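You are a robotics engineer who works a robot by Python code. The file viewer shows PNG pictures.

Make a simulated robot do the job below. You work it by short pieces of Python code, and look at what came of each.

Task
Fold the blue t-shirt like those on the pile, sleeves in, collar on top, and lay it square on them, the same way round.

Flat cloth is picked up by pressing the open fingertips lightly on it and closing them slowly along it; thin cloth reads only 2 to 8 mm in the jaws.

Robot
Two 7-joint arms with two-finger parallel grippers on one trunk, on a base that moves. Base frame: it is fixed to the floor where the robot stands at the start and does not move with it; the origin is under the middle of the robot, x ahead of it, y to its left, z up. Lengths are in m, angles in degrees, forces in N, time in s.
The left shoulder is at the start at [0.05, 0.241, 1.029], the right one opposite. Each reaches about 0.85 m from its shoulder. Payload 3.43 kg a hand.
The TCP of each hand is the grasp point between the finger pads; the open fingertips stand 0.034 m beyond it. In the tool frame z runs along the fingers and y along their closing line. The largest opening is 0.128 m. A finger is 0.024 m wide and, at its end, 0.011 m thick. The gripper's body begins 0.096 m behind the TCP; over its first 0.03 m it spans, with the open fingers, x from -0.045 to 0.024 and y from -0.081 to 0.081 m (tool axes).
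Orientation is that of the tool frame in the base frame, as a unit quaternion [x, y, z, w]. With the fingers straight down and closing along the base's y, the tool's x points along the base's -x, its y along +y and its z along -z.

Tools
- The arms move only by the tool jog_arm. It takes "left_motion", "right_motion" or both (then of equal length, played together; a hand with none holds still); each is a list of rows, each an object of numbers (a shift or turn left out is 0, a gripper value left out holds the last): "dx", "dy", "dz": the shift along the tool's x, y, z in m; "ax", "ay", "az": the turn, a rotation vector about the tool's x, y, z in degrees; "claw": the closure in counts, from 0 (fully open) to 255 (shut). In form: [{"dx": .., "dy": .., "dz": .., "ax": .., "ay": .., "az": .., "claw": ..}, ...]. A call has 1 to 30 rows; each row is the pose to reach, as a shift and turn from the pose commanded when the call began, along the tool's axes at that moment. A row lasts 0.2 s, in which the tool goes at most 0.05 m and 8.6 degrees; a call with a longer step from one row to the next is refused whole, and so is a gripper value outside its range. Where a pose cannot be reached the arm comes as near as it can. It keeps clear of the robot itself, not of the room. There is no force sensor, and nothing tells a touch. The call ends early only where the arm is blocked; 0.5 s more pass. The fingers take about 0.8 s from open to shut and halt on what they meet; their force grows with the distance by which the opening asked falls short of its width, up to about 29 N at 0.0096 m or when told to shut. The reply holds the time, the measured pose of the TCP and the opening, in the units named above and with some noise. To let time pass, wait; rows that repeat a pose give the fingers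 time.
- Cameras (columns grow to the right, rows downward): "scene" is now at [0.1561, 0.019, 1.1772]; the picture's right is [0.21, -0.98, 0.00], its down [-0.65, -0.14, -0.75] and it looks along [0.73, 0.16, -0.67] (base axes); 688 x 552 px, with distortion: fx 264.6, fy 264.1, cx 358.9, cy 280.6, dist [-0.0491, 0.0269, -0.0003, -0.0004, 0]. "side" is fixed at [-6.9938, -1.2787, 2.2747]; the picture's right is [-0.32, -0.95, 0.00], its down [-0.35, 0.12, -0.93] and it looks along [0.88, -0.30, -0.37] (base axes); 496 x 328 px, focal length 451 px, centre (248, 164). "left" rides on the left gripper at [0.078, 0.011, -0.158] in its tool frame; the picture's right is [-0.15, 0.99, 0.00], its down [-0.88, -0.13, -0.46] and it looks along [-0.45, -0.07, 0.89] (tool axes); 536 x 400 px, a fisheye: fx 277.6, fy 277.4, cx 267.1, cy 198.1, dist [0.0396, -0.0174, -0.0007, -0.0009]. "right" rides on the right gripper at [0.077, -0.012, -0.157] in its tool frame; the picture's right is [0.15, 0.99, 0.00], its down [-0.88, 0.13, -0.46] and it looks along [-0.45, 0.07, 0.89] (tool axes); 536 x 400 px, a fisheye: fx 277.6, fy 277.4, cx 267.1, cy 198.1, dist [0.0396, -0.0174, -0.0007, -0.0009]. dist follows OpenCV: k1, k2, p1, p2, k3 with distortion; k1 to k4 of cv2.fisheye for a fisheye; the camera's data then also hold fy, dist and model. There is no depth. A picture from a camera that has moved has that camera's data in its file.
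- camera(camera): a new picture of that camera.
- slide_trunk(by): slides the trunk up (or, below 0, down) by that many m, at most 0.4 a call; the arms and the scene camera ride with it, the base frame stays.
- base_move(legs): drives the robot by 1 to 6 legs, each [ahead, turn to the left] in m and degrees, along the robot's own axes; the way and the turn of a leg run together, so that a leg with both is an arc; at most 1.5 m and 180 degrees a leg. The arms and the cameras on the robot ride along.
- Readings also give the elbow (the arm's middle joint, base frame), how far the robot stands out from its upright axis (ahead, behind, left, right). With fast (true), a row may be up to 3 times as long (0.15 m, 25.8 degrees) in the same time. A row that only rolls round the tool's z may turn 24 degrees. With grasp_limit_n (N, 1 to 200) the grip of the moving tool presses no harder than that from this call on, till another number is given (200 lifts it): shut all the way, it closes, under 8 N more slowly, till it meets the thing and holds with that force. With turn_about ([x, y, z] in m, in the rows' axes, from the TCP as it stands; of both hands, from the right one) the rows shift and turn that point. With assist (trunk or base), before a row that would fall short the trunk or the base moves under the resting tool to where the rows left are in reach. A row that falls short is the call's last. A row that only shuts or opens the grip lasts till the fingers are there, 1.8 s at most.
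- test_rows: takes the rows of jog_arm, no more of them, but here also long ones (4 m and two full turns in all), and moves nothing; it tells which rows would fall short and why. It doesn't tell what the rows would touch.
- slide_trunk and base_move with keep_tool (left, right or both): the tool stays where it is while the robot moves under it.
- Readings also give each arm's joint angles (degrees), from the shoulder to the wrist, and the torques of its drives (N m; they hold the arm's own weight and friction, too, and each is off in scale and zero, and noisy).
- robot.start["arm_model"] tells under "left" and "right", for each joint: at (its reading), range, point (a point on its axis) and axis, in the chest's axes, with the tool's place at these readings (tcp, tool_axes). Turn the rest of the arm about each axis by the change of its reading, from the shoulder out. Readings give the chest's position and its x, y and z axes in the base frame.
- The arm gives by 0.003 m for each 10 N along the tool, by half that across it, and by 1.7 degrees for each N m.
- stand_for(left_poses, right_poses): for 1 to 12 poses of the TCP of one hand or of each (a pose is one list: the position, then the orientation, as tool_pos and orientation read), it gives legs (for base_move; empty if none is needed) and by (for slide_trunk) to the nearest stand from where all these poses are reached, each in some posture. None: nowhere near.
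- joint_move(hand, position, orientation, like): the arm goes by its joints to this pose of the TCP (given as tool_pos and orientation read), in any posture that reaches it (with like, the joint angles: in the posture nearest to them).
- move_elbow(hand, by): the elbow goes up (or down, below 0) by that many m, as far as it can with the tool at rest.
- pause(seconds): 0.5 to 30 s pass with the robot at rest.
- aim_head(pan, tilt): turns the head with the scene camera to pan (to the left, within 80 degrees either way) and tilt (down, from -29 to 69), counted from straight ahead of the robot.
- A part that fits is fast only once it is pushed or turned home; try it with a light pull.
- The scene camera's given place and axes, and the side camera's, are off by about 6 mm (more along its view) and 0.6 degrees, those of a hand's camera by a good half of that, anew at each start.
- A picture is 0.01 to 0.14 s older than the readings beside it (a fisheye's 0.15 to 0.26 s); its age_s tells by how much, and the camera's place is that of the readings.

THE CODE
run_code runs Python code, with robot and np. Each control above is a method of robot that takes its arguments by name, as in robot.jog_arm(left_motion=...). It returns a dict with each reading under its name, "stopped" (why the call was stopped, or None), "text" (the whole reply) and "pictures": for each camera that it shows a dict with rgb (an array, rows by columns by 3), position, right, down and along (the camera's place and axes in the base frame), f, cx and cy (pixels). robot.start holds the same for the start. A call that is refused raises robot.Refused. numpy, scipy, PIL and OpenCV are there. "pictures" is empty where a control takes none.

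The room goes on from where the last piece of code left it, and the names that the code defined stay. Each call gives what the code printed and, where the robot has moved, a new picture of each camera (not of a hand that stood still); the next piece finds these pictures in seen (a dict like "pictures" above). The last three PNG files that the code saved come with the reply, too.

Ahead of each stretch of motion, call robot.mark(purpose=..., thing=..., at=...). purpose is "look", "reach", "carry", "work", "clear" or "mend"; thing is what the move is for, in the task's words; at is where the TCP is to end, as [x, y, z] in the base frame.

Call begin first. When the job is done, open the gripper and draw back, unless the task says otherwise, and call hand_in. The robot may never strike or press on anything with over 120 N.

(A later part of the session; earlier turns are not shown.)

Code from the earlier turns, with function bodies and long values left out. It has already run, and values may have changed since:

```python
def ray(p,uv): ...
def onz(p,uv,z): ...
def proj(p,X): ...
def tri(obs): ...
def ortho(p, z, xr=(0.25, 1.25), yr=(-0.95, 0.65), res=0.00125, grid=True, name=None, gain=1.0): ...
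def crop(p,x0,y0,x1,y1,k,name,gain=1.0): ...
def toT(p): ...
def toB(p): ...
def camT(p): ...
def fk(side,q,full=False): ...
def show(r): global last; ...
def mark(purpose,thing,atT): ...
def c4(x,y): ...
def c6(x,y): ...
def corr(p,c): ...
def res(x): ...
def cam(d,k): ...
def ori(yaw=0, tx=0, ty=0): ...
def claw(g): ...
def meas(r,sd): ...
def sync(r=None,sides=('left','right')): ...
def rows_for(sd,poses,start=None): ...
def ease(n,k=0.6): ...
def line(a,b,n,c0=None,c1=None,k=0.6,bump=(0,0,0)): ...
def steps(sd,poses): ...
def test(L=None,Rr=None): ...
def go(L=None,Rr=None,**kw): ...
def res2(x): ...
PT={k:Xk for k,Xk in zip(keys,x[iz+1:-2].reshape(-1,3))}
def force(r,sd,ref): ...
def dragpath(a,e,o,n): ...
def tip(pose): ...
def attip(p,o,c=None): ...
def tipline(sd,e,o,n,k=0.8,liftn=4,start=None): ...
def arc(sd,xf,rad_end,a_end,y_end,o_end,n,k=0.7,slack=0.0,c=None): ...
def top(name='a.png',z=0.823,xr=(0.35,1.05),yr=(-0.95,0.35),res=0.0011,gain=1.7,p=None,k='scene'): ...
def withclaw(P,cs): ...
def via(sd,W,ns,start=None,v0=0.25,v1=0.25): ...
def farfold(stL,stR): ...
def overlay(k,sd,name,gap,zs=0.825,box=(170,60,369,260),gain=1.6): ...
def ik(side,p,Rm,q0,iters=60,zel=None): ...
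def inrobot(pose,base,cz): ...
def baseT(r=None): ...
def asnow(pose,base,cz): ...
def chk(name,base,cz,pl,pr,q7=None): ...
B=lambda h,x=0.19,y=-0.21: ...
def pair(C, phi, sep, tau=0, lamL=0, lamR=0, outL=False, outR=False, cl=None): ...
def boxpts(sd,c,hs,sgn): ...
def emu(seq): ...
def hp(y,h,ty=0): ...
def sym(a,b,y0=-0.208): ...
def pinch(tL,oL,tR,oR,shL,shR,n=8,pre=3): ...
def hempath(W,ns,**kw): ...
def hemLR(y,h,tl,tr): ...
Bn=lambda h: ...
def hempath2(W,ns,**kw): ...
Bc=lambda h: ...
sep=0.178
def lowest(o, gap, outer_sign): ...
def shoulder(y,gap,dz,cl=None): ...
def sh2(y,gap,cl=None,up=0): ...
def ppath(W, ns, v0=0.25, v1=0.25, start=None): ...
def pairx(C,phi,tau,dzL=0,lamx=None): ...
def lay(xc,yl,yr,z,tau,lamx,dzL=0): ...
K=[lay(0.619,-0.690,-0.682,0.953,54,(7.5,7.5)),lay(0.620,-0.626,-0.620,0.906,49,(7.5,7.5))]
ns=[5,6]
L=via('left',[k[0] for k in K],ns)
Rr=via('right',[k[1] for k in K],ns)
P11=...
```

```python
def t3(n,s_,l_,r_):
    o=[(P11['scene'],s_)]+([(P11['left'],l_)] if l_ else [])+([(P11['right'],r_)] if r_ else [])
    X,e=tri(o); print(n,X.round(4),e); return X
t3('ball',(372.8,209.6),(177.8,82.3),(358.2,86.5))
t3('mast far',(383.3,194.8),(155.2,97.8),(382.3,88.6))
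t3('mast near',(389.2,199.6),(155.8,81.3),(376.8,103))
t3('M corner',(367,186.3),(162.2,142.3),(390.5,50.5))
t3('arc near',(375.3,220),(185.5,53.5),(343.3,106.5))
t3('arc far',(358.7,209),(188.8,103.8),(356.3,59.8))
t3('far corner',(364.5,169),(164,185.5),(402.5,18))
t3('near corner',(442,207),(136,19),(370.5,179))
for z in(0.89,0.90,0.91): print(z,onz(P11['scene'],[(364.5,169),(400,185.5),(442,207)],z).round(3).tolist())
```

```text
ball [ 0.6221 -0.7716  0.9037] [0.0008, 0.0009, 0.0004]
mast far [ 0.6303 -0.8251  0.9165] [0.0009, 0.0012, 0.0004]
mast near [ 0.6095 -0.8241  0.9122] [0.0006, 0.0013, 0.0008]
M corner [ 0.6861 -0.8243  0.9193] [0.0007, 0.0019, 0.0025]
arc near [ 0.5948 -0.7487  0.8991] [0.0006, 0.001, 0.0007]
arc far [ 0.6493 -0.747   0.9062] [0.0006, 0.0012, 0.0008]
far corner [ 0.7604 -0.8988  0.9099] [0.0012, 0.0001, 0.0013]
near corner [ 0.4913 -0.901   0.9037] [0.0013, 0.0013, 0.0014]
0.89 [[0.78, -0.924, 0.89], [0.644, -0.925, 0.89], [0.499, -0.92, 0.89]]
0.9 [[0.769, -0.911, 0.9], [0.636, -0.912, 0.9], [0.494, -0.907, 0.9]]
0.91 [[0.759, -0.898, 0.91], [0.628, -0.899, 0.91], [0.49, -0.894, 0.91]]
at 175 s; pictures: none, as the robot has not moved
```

```python
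K=[lay(0.616,-0.606,-0.600,0.901,47,(7.5,7.5))]
L=via('left',[k[0] for k in K],[5]); Rr=via('right',[k[1] for k in K],[5])
k2=[lay(0.616,-0.606+0.0008*i,-0.600+0.0008*i,0.901,47-0.3*i,(7.5,7.5)) for i in(1,2,3,4,5)]
L+=[attip(k[0][0],k[0][1],claw(0.034)) for k in k2]; Rr+=[attip(k[1][0],k[1][1],claw(0.034)) for k in k2]
K=[lay(0.616,-0.570,-0.564,0.905,36,(7.5,7.5)),lay(0.616,-0.535,-0.530,0.925,22,(7.5,7.5)),lay(0.616,-0.52,-0.535,0.975,10,(7.5,7.5))]
L+=via('left',[k[0] for k in K],[4,3,4],start=L[-1][:2]); Rr+=via('right',[k[1] for k in K],[4,3,4],start=Rr[-1][:2])
if test(L,Rr):
    r=go(L[:5],Rr[:5])
    p=robot.camera(camera='scene')['pictures']; crop(p['scene'],340,155,460,245,8,'c.png',2.0)
    for z in(0.90,0.91): print(z,onz(cam(p,'scene'),[(361,174),(437,213)],z).round(3).tolist())
    Lrest,Rrest=L[5:],Rr[5:]
```

```text
L 21 (np.float64(0.0164), np.float64(4.7))
R 21 (np.float64(0.0165), np.float64(4.7))
every row is in reach
t 176.6 stopped None
left T [ 0.7103 -0.5809  0.9227] z [-0.126 -0.73  -0.671] y [ 0.002  0.677 -0.736] gap 0.0072 elbowT [ 0.726 -0.127  1.178]
   q [75.8, 61.7, -96.3, 92.4, -82.5, 24.8, -103.4] tau [12.31, 2.84, 6.87, 0.78, 0.16, -0.56, 0.07]
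right T [ 0.5245 -0.5753  0.925 ] z [ 0.125 -0.726 -0.676] y [ 0.001 -0.681  0.732] gap 0.0064 elbowT [ 0.248 -0.56   1.156]
   q [78.2, -17.5, -104.8, 75.0, -140.2, 99.3, 34.8] tau [9.59, -3.16, 7.66, 0.67, -0.59, 0.2, 0.08]
baseT [ 0.187 -0.207] -59.0 chest z 1.2216 out [0.626, 0.28, 0.567, 0.305] head [9.9, 54.0]
EXTRA {"left joints allow a turn about the tool's z of": [70.0, -340.0], "right joints allow a turn about the tool's z of": [90.0, 0.0]}
  err left [ 0.9  0.4 -1.3] [-0.43 -0.29  0.12]
  err right [2. 0. 1.] [-0.05  0.24 -0.21]
0.9 [[0.76, -0.883, 0.9], [0.492, -0.878, 0.9]]
0.91 [[0.749, -0.871, 0.91], [0.487, -0.865, 0.91]]
at 177 s; pictures: scene, right, left, side, c.png
```

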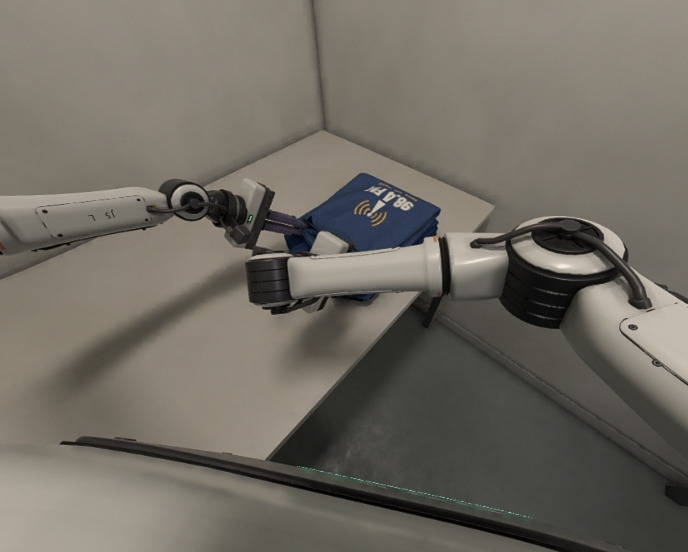

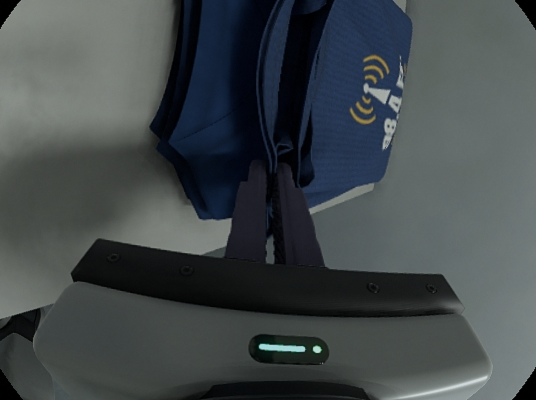

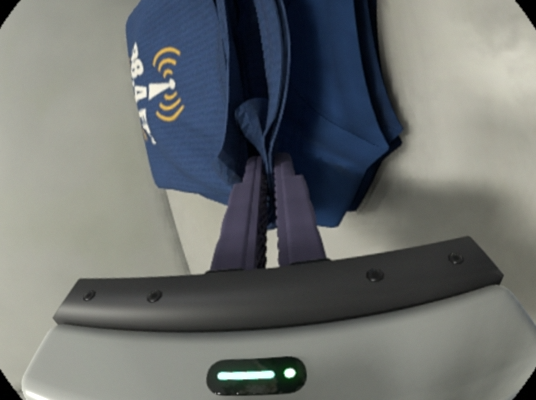

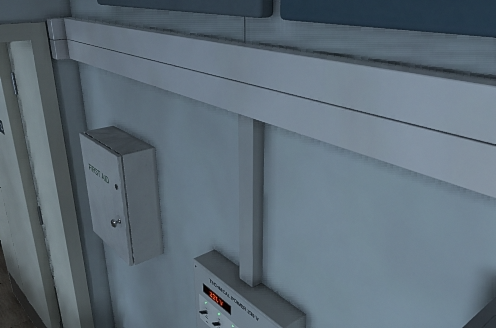

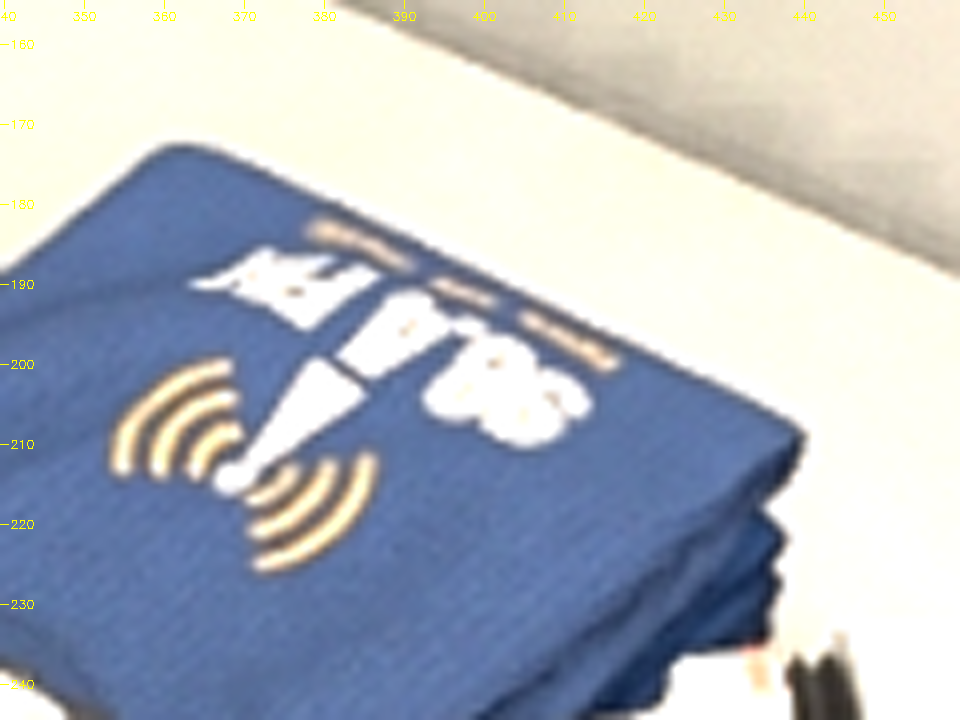

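```python
print(onz(cam(seen,'scene'),[(361.5,172),(440,208.5)],0.906).round(3).tolist())
if test(Lrest,Rrest):
    mark('clear','blue t-shirt, on the pile',Lrest[-1][0])
    r=go(Lrest,Rrest)
    PP={k:robot.camera(camera=k)['pictures'] for k in('scene','left','right')}
    P12={k:cam(PP[k],k) for k in PP}
    crop(P12['scene'],255,140,475,320,5,'a.png',2.0)
    ortho(P12['left'],0.89,xr=(0.40,0.85),yr=(-1.0,-0.45),res=0.0006,name='b.png',gain=1.5)
    ortho(P12['right'],0.89,xr=(0.40,0.85),yr=(-1.0,-0.45),res=0.0006,name='c.png',gain=2.4)
```

```text
[[0.76, -0.885, 0.906], [0.493, -0.891, 0.906]]
L 16 (np.float64(0.0164), np.float64(4.7))
R 16 (np.float64(0.0165), np.float64(4.7))
every row is in reach
t 180.3 stopped None
left T [ 0.711  -0.514   1.0078] z [-0.128 -0.179 -0.975] y [ 0.004  0.983 -0.181] gap 0.0343 elbowT [ 0.725 -0.172  1.246]
   q [96.7, 53.7, -96.7, 85.9, -78.8, 78.6, -90.9] tau [13.64, -0.4, 6.52, -0.14, 0.09, -0.23, 0.08]
right T [ 0.5239 -0.5284  1.0103] z [ 0.128 -0.17  -0.977] y [-0.008 -0.985  0.17 ] gap 0.0345 elbowT [ 0.219 -0.598  1.18 ]
   q [81.4, -8.8, -76.8, 77.7, -113.8, 99.4, 23.1] tau [9.84, -2.25, 8.29, 1.44, -0.4, -0.17, 0.12]
baseT [ 0.187 -0.207] -59.0 chest z 1.2215 out [0.593, 0.28, 0.543, 0.299] head [9.9, 54.0]
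EXTRA {"left joints allow a turn about the tool's z of": [80.0, -270.0], "right joints allow a turn about the tool's z of": [150.0, -190.0]}
  err left [ 1.5  0.2 -0.4] [-0.45 -0.16 -0.2 ]
  err right [1.4 0.7 2.1] [ 0.22  0.05 -0.5 ]
at 180 s; pictures: scene, right, left, side, a.png, b.png, c.png
```

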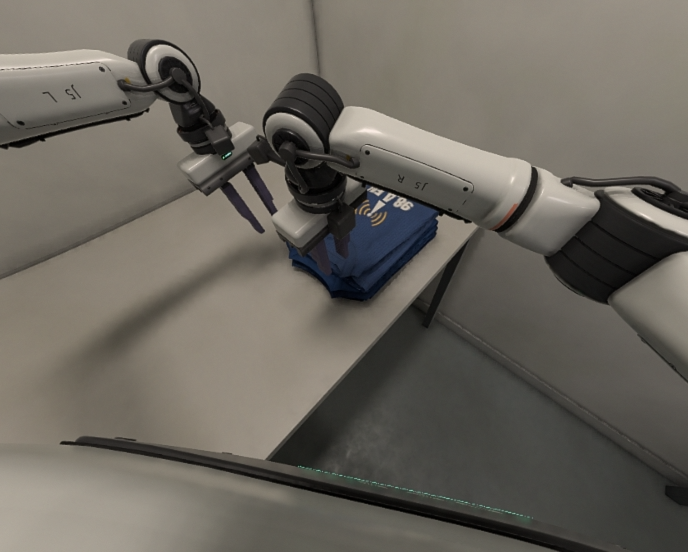

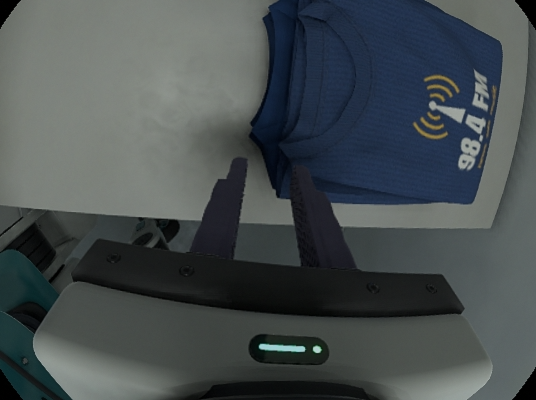

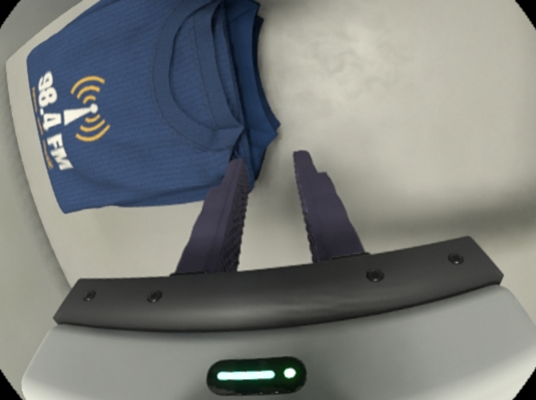

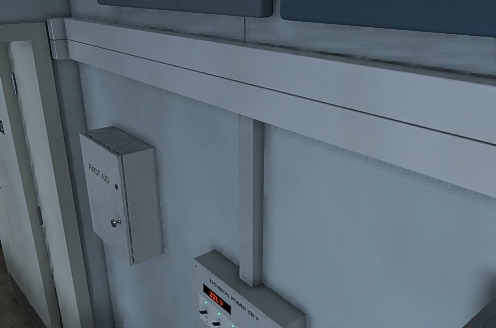

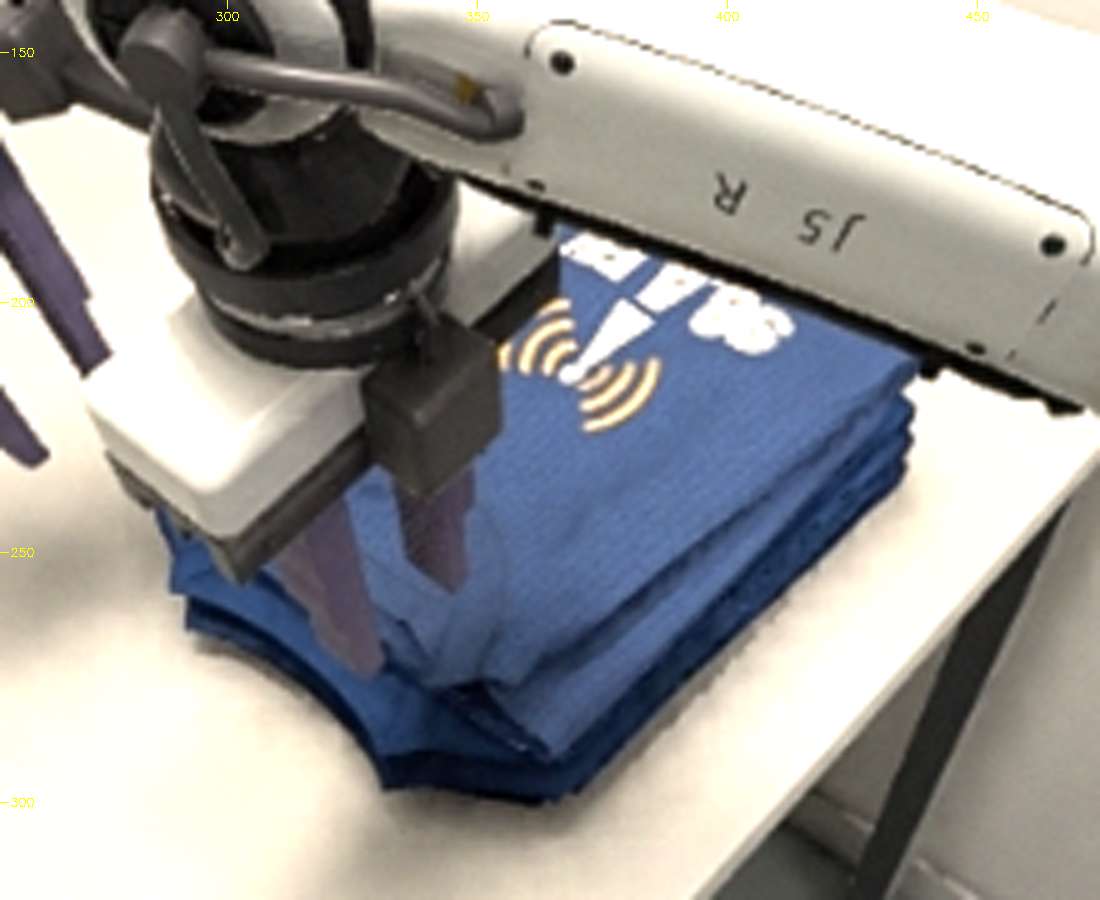

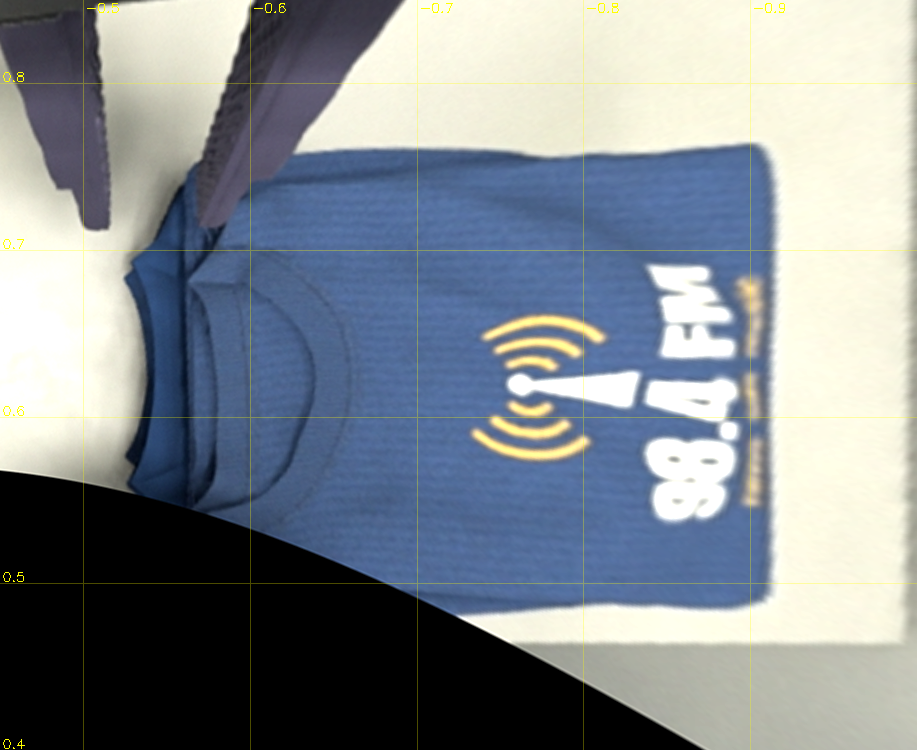

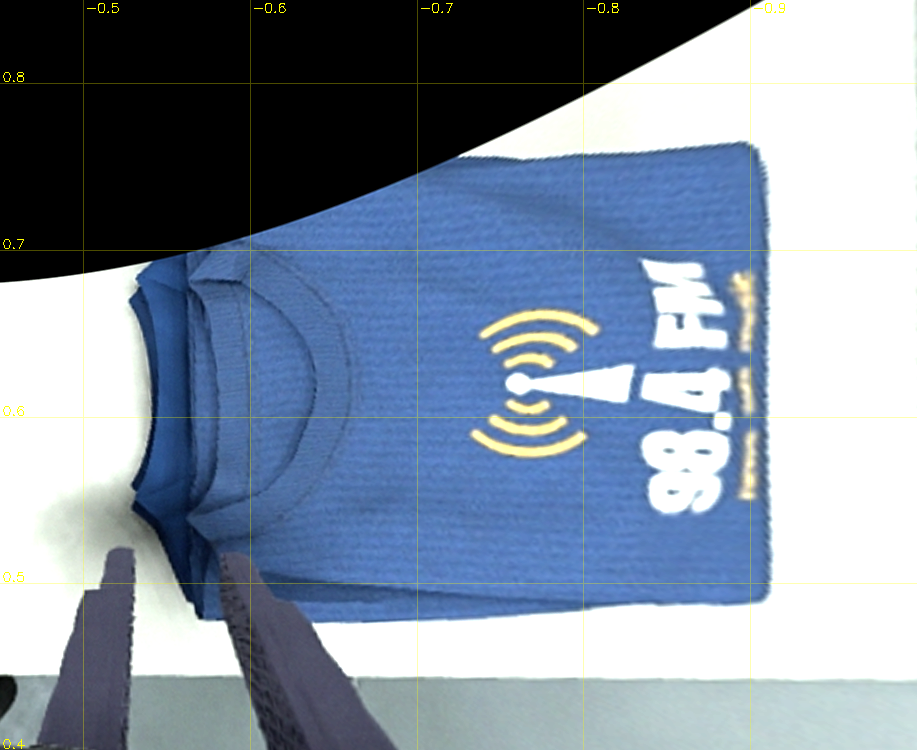

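```python
crop(P12['left'],10,0,290,230,4,'a.png',1.6); crop(P12['right'],240,0,520,230,4,'b.png',2.4)
```

```text
at 180 s; pictures: a.png, b.png
```

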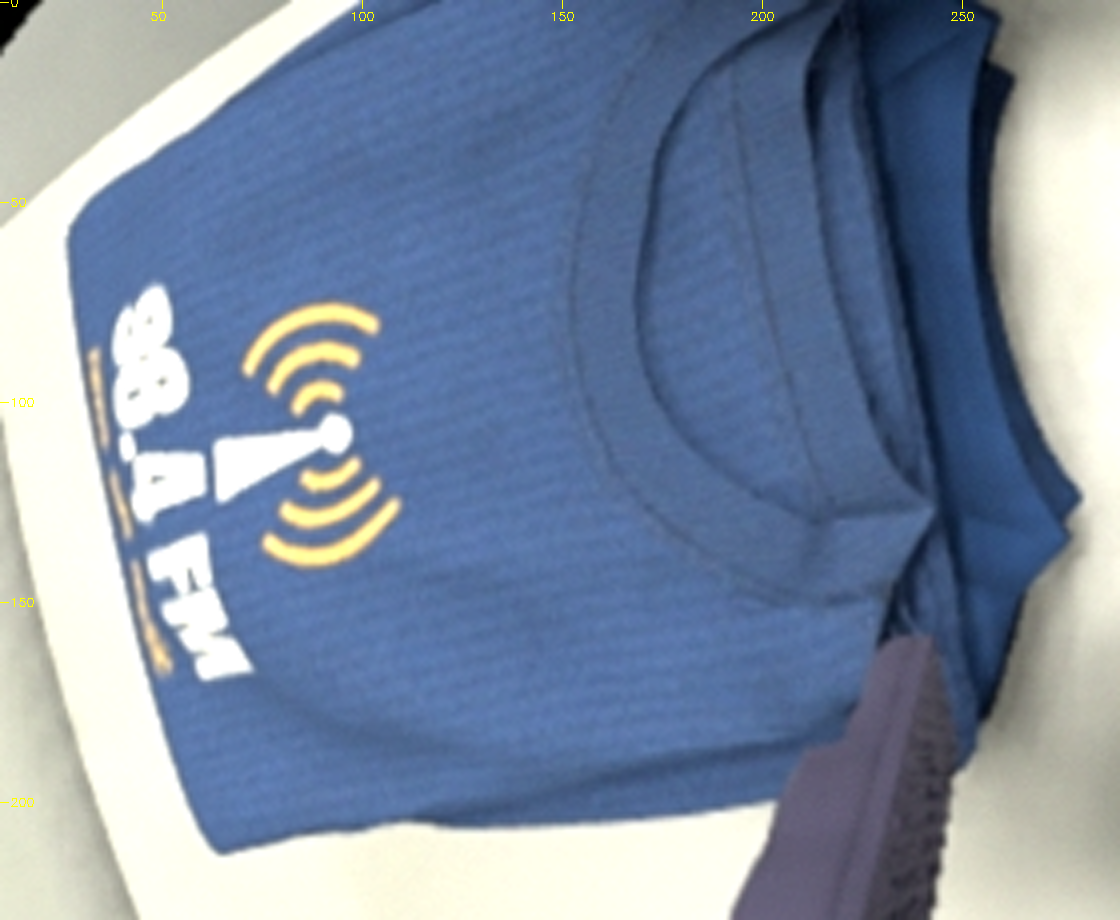

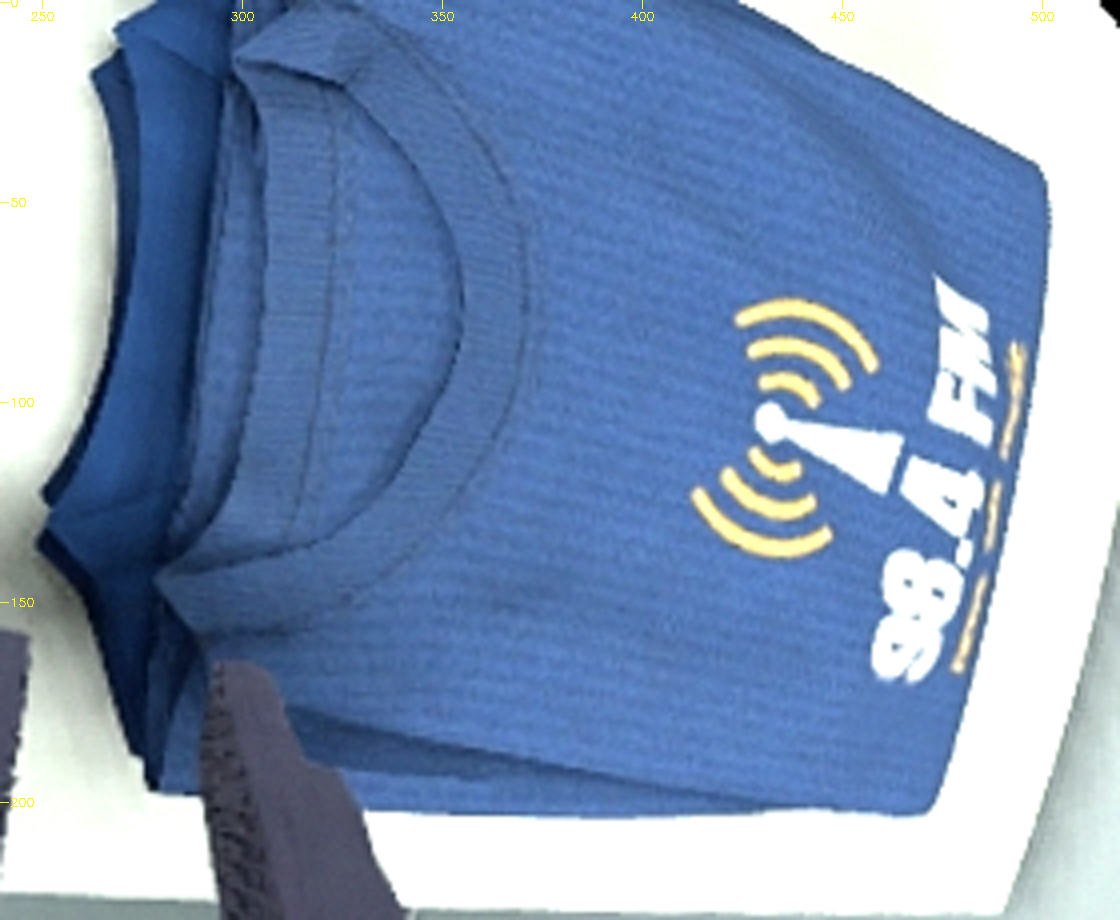

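```python
def t4(n,s_,l_,r_):
    o=([(P12['scene'],s_)] if s_ else [])+([(P12['left'],l_)] if l_ else [])+([(P12['right'],r_)] if r_ else [])
    X,e=tri(o); print(n,X.round(4),e); return X
t4('ball',(368.5,214),(93,107.5),(432.5,105))
t4('mast far',(379,199.3),(63.5,124.5),(465.5,108.5))
t4('mast near',(385,204),(63,109.5),(461,122.5))
t4('far collar tip',None,(243,127),(297.5,14.5))
t4('near collar tip',(338,276),None,(278,143))
t4('near hem corner',(364.5,290),None,(279,197))
t4('near fold corner',(438.5,210),(27,56),(472,202))
t4('far fold corner',None,(64,213),(499,41))
t4('pile collar far',(288.3,258),(277,133.5),(267.5,7))
t4('pile collar near',(330,290.3),(259.5,4),(248.5,135.5))
print('before',PT['pcf'],PT['pcn'])
```

```text
ball [ 0.6198 -0.7502  0.9029] [0.0018, 0.0011, 0.0015]
mast far [ 0.6285 -0.8033  0.9145] [0.0019, 0.0005, 0.0015]
mast near [ 0.6084 -0.8038  0.9098] [0.0014, 0.0007, 0.0007]
far collar tip [ 0.6817 -0.5633  0.8882] [0.0, 0.0]
near collar tip [ 0.5424 -0.5582  0.8994] [0.0007, 0.0007]
near hem corner [ 0.4798 -0.5712  0.8916] [0.0001, 0.0001]
near fold corner [ 0.4954 -0.8918  0.9003] [0.0008, 0.0005, 0.0013]
far fold corner [ 0.757  -0.8789  0.9044] [0.0015, 0.0015]
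pile collar far [ 0.6948 -0.5354  0.8605] [0.0015, 0.0019, 0.0017]
pile collar near [ 0.5467 -0.5324  0.8652] [0.0021, 0.0042, 0.0044]
before [ 0.69748578 -0.5367777   0.85917347] [ 0.54890065 -0.53450277  0.8604199 ]
at 180 s; pictures: none, as the robot has not moved
```

```python
L=via('left',[([0.70,-0.30,1.06],ori(10,0,0))],[11]); Rr=via('right',[([0.27,-0.60,1.08],ori(-170,0,0))],[11])
L=withclaw(L,[0]);Rr=withclaw(Rr,[0])
if test(L,Rr):
    mark('clear','blue t-shirt, on the pile',L[-1][0])
    r=go(L,Rr)
    p=robot.camera(camera='scene')['pictures']
    crop(p['scene'],265,150,465,315,6,'a.png',2.0)
    ortho(cam(p,'scene'),0.90,xr=(0.40,0.85),yr=(-1.0,-0.45),res=0.0006,name='b.png',gain=1.9)
```

```text
L 11 (np.float64(0.029), np.float64(1.5))
R 11 (np.float64(0.0354), np.float64(1.4))
every row is in reach
t 183.1 stopped None
left T [ 0.7027 -0.3     1.0924] z [ 0.002 -0.002 -1.   ] y [-0.17   0.985 -0.002] gap 0.1277 elbowT [ 0.703 -0.012  1.24 ]
   q [114.4, 83.3, -94.4, 117.9, -78.1, 106.0, -75.2] tau [6.63, -3.78, 5.54, -0.82, 0.02, 0.11, 0.1]
right T [ 0.2721 -0.5986  1.1154] z [-0.001  0.008 -1.   ] y [ 0.168 -0.986 -0.008] gap 0.1281 elbowT [-0.008 -0.682  1.282]
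   q [102.8, 37.0, -79.7, 112.6, -72.9, 102.3, 10.0] tau [8.63, -1.54, 8.35, -2.53, -0.03, -0.03, -0.01]
baseT [ 0.187 -0.207] -59.0 chest z 1.2211 out [0.459, 0.28, 0.608, 0.475] head [9.9, 54.0]
EXTRA {"left joints allow a turn about the tool's z of": [90.0, -240.0], "right joints allow a turn about the tool's z of": [170.0, -180.0]}
  err left [ 2.7  0.  -1.6] [-0.13 -0.1  -0.2 ]
  err right [2.1 1.4 1.4] [ 0.47  0.07 -0.34]
at 183 s; pictures: scene, right, left, side, a.png, b.png
```

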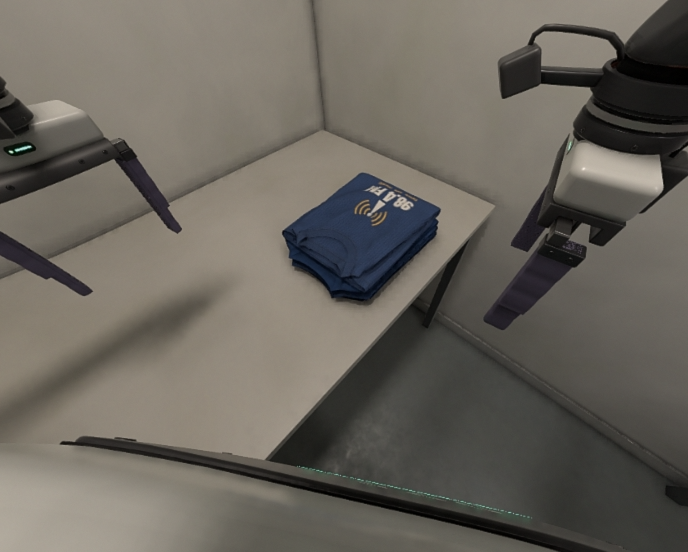

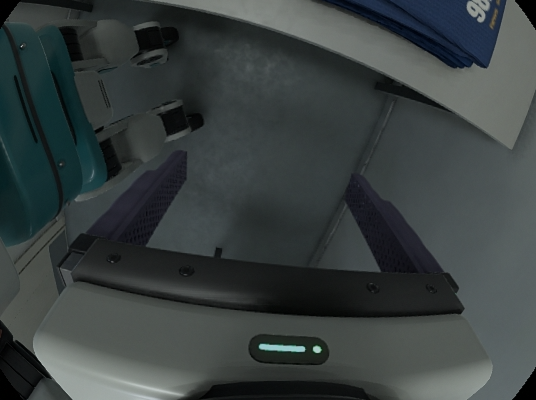

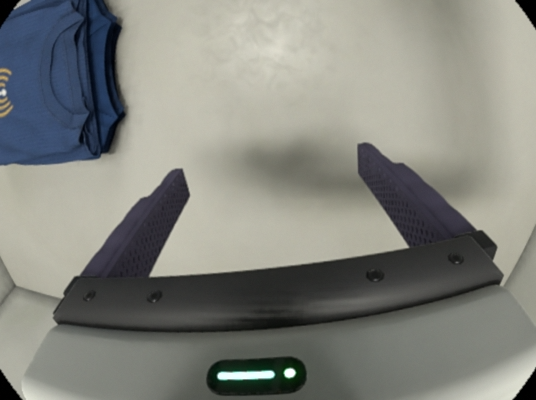

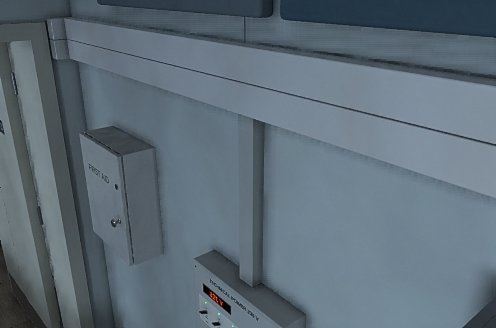

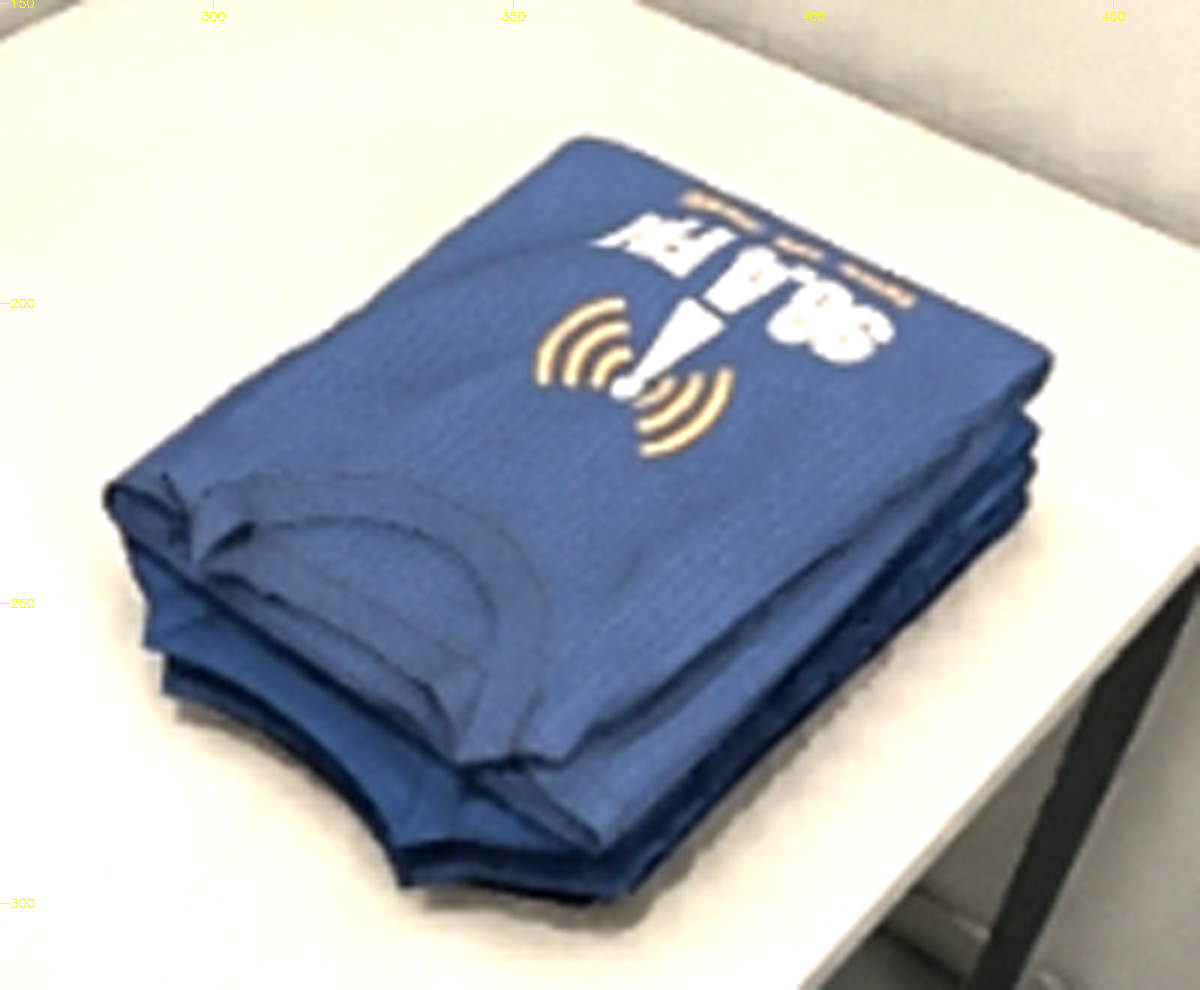

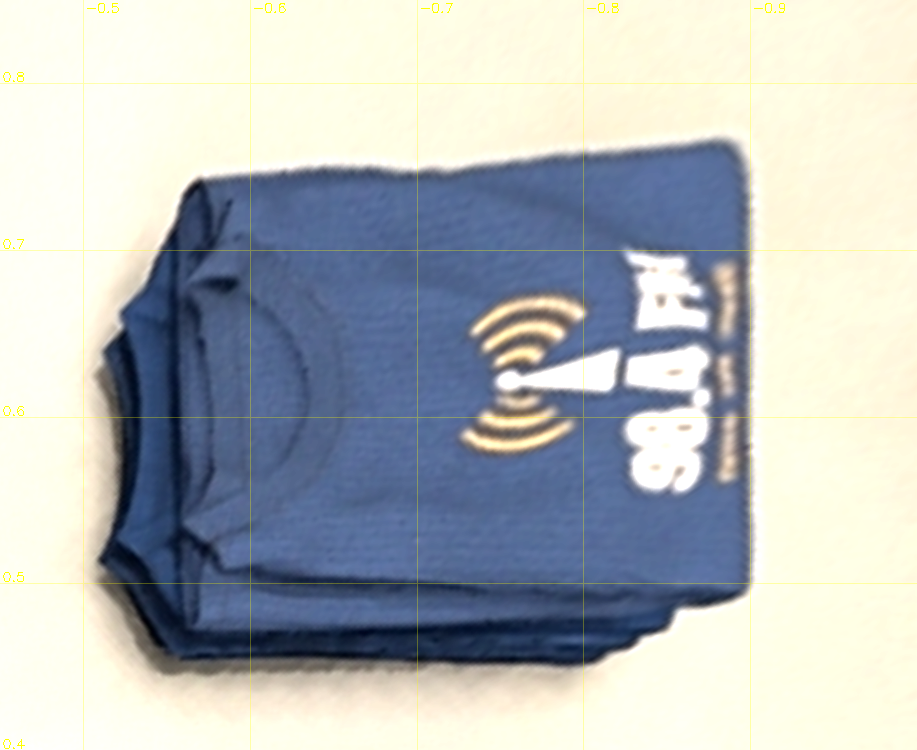

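Request:
hand_in()

```text
Handed in.
```

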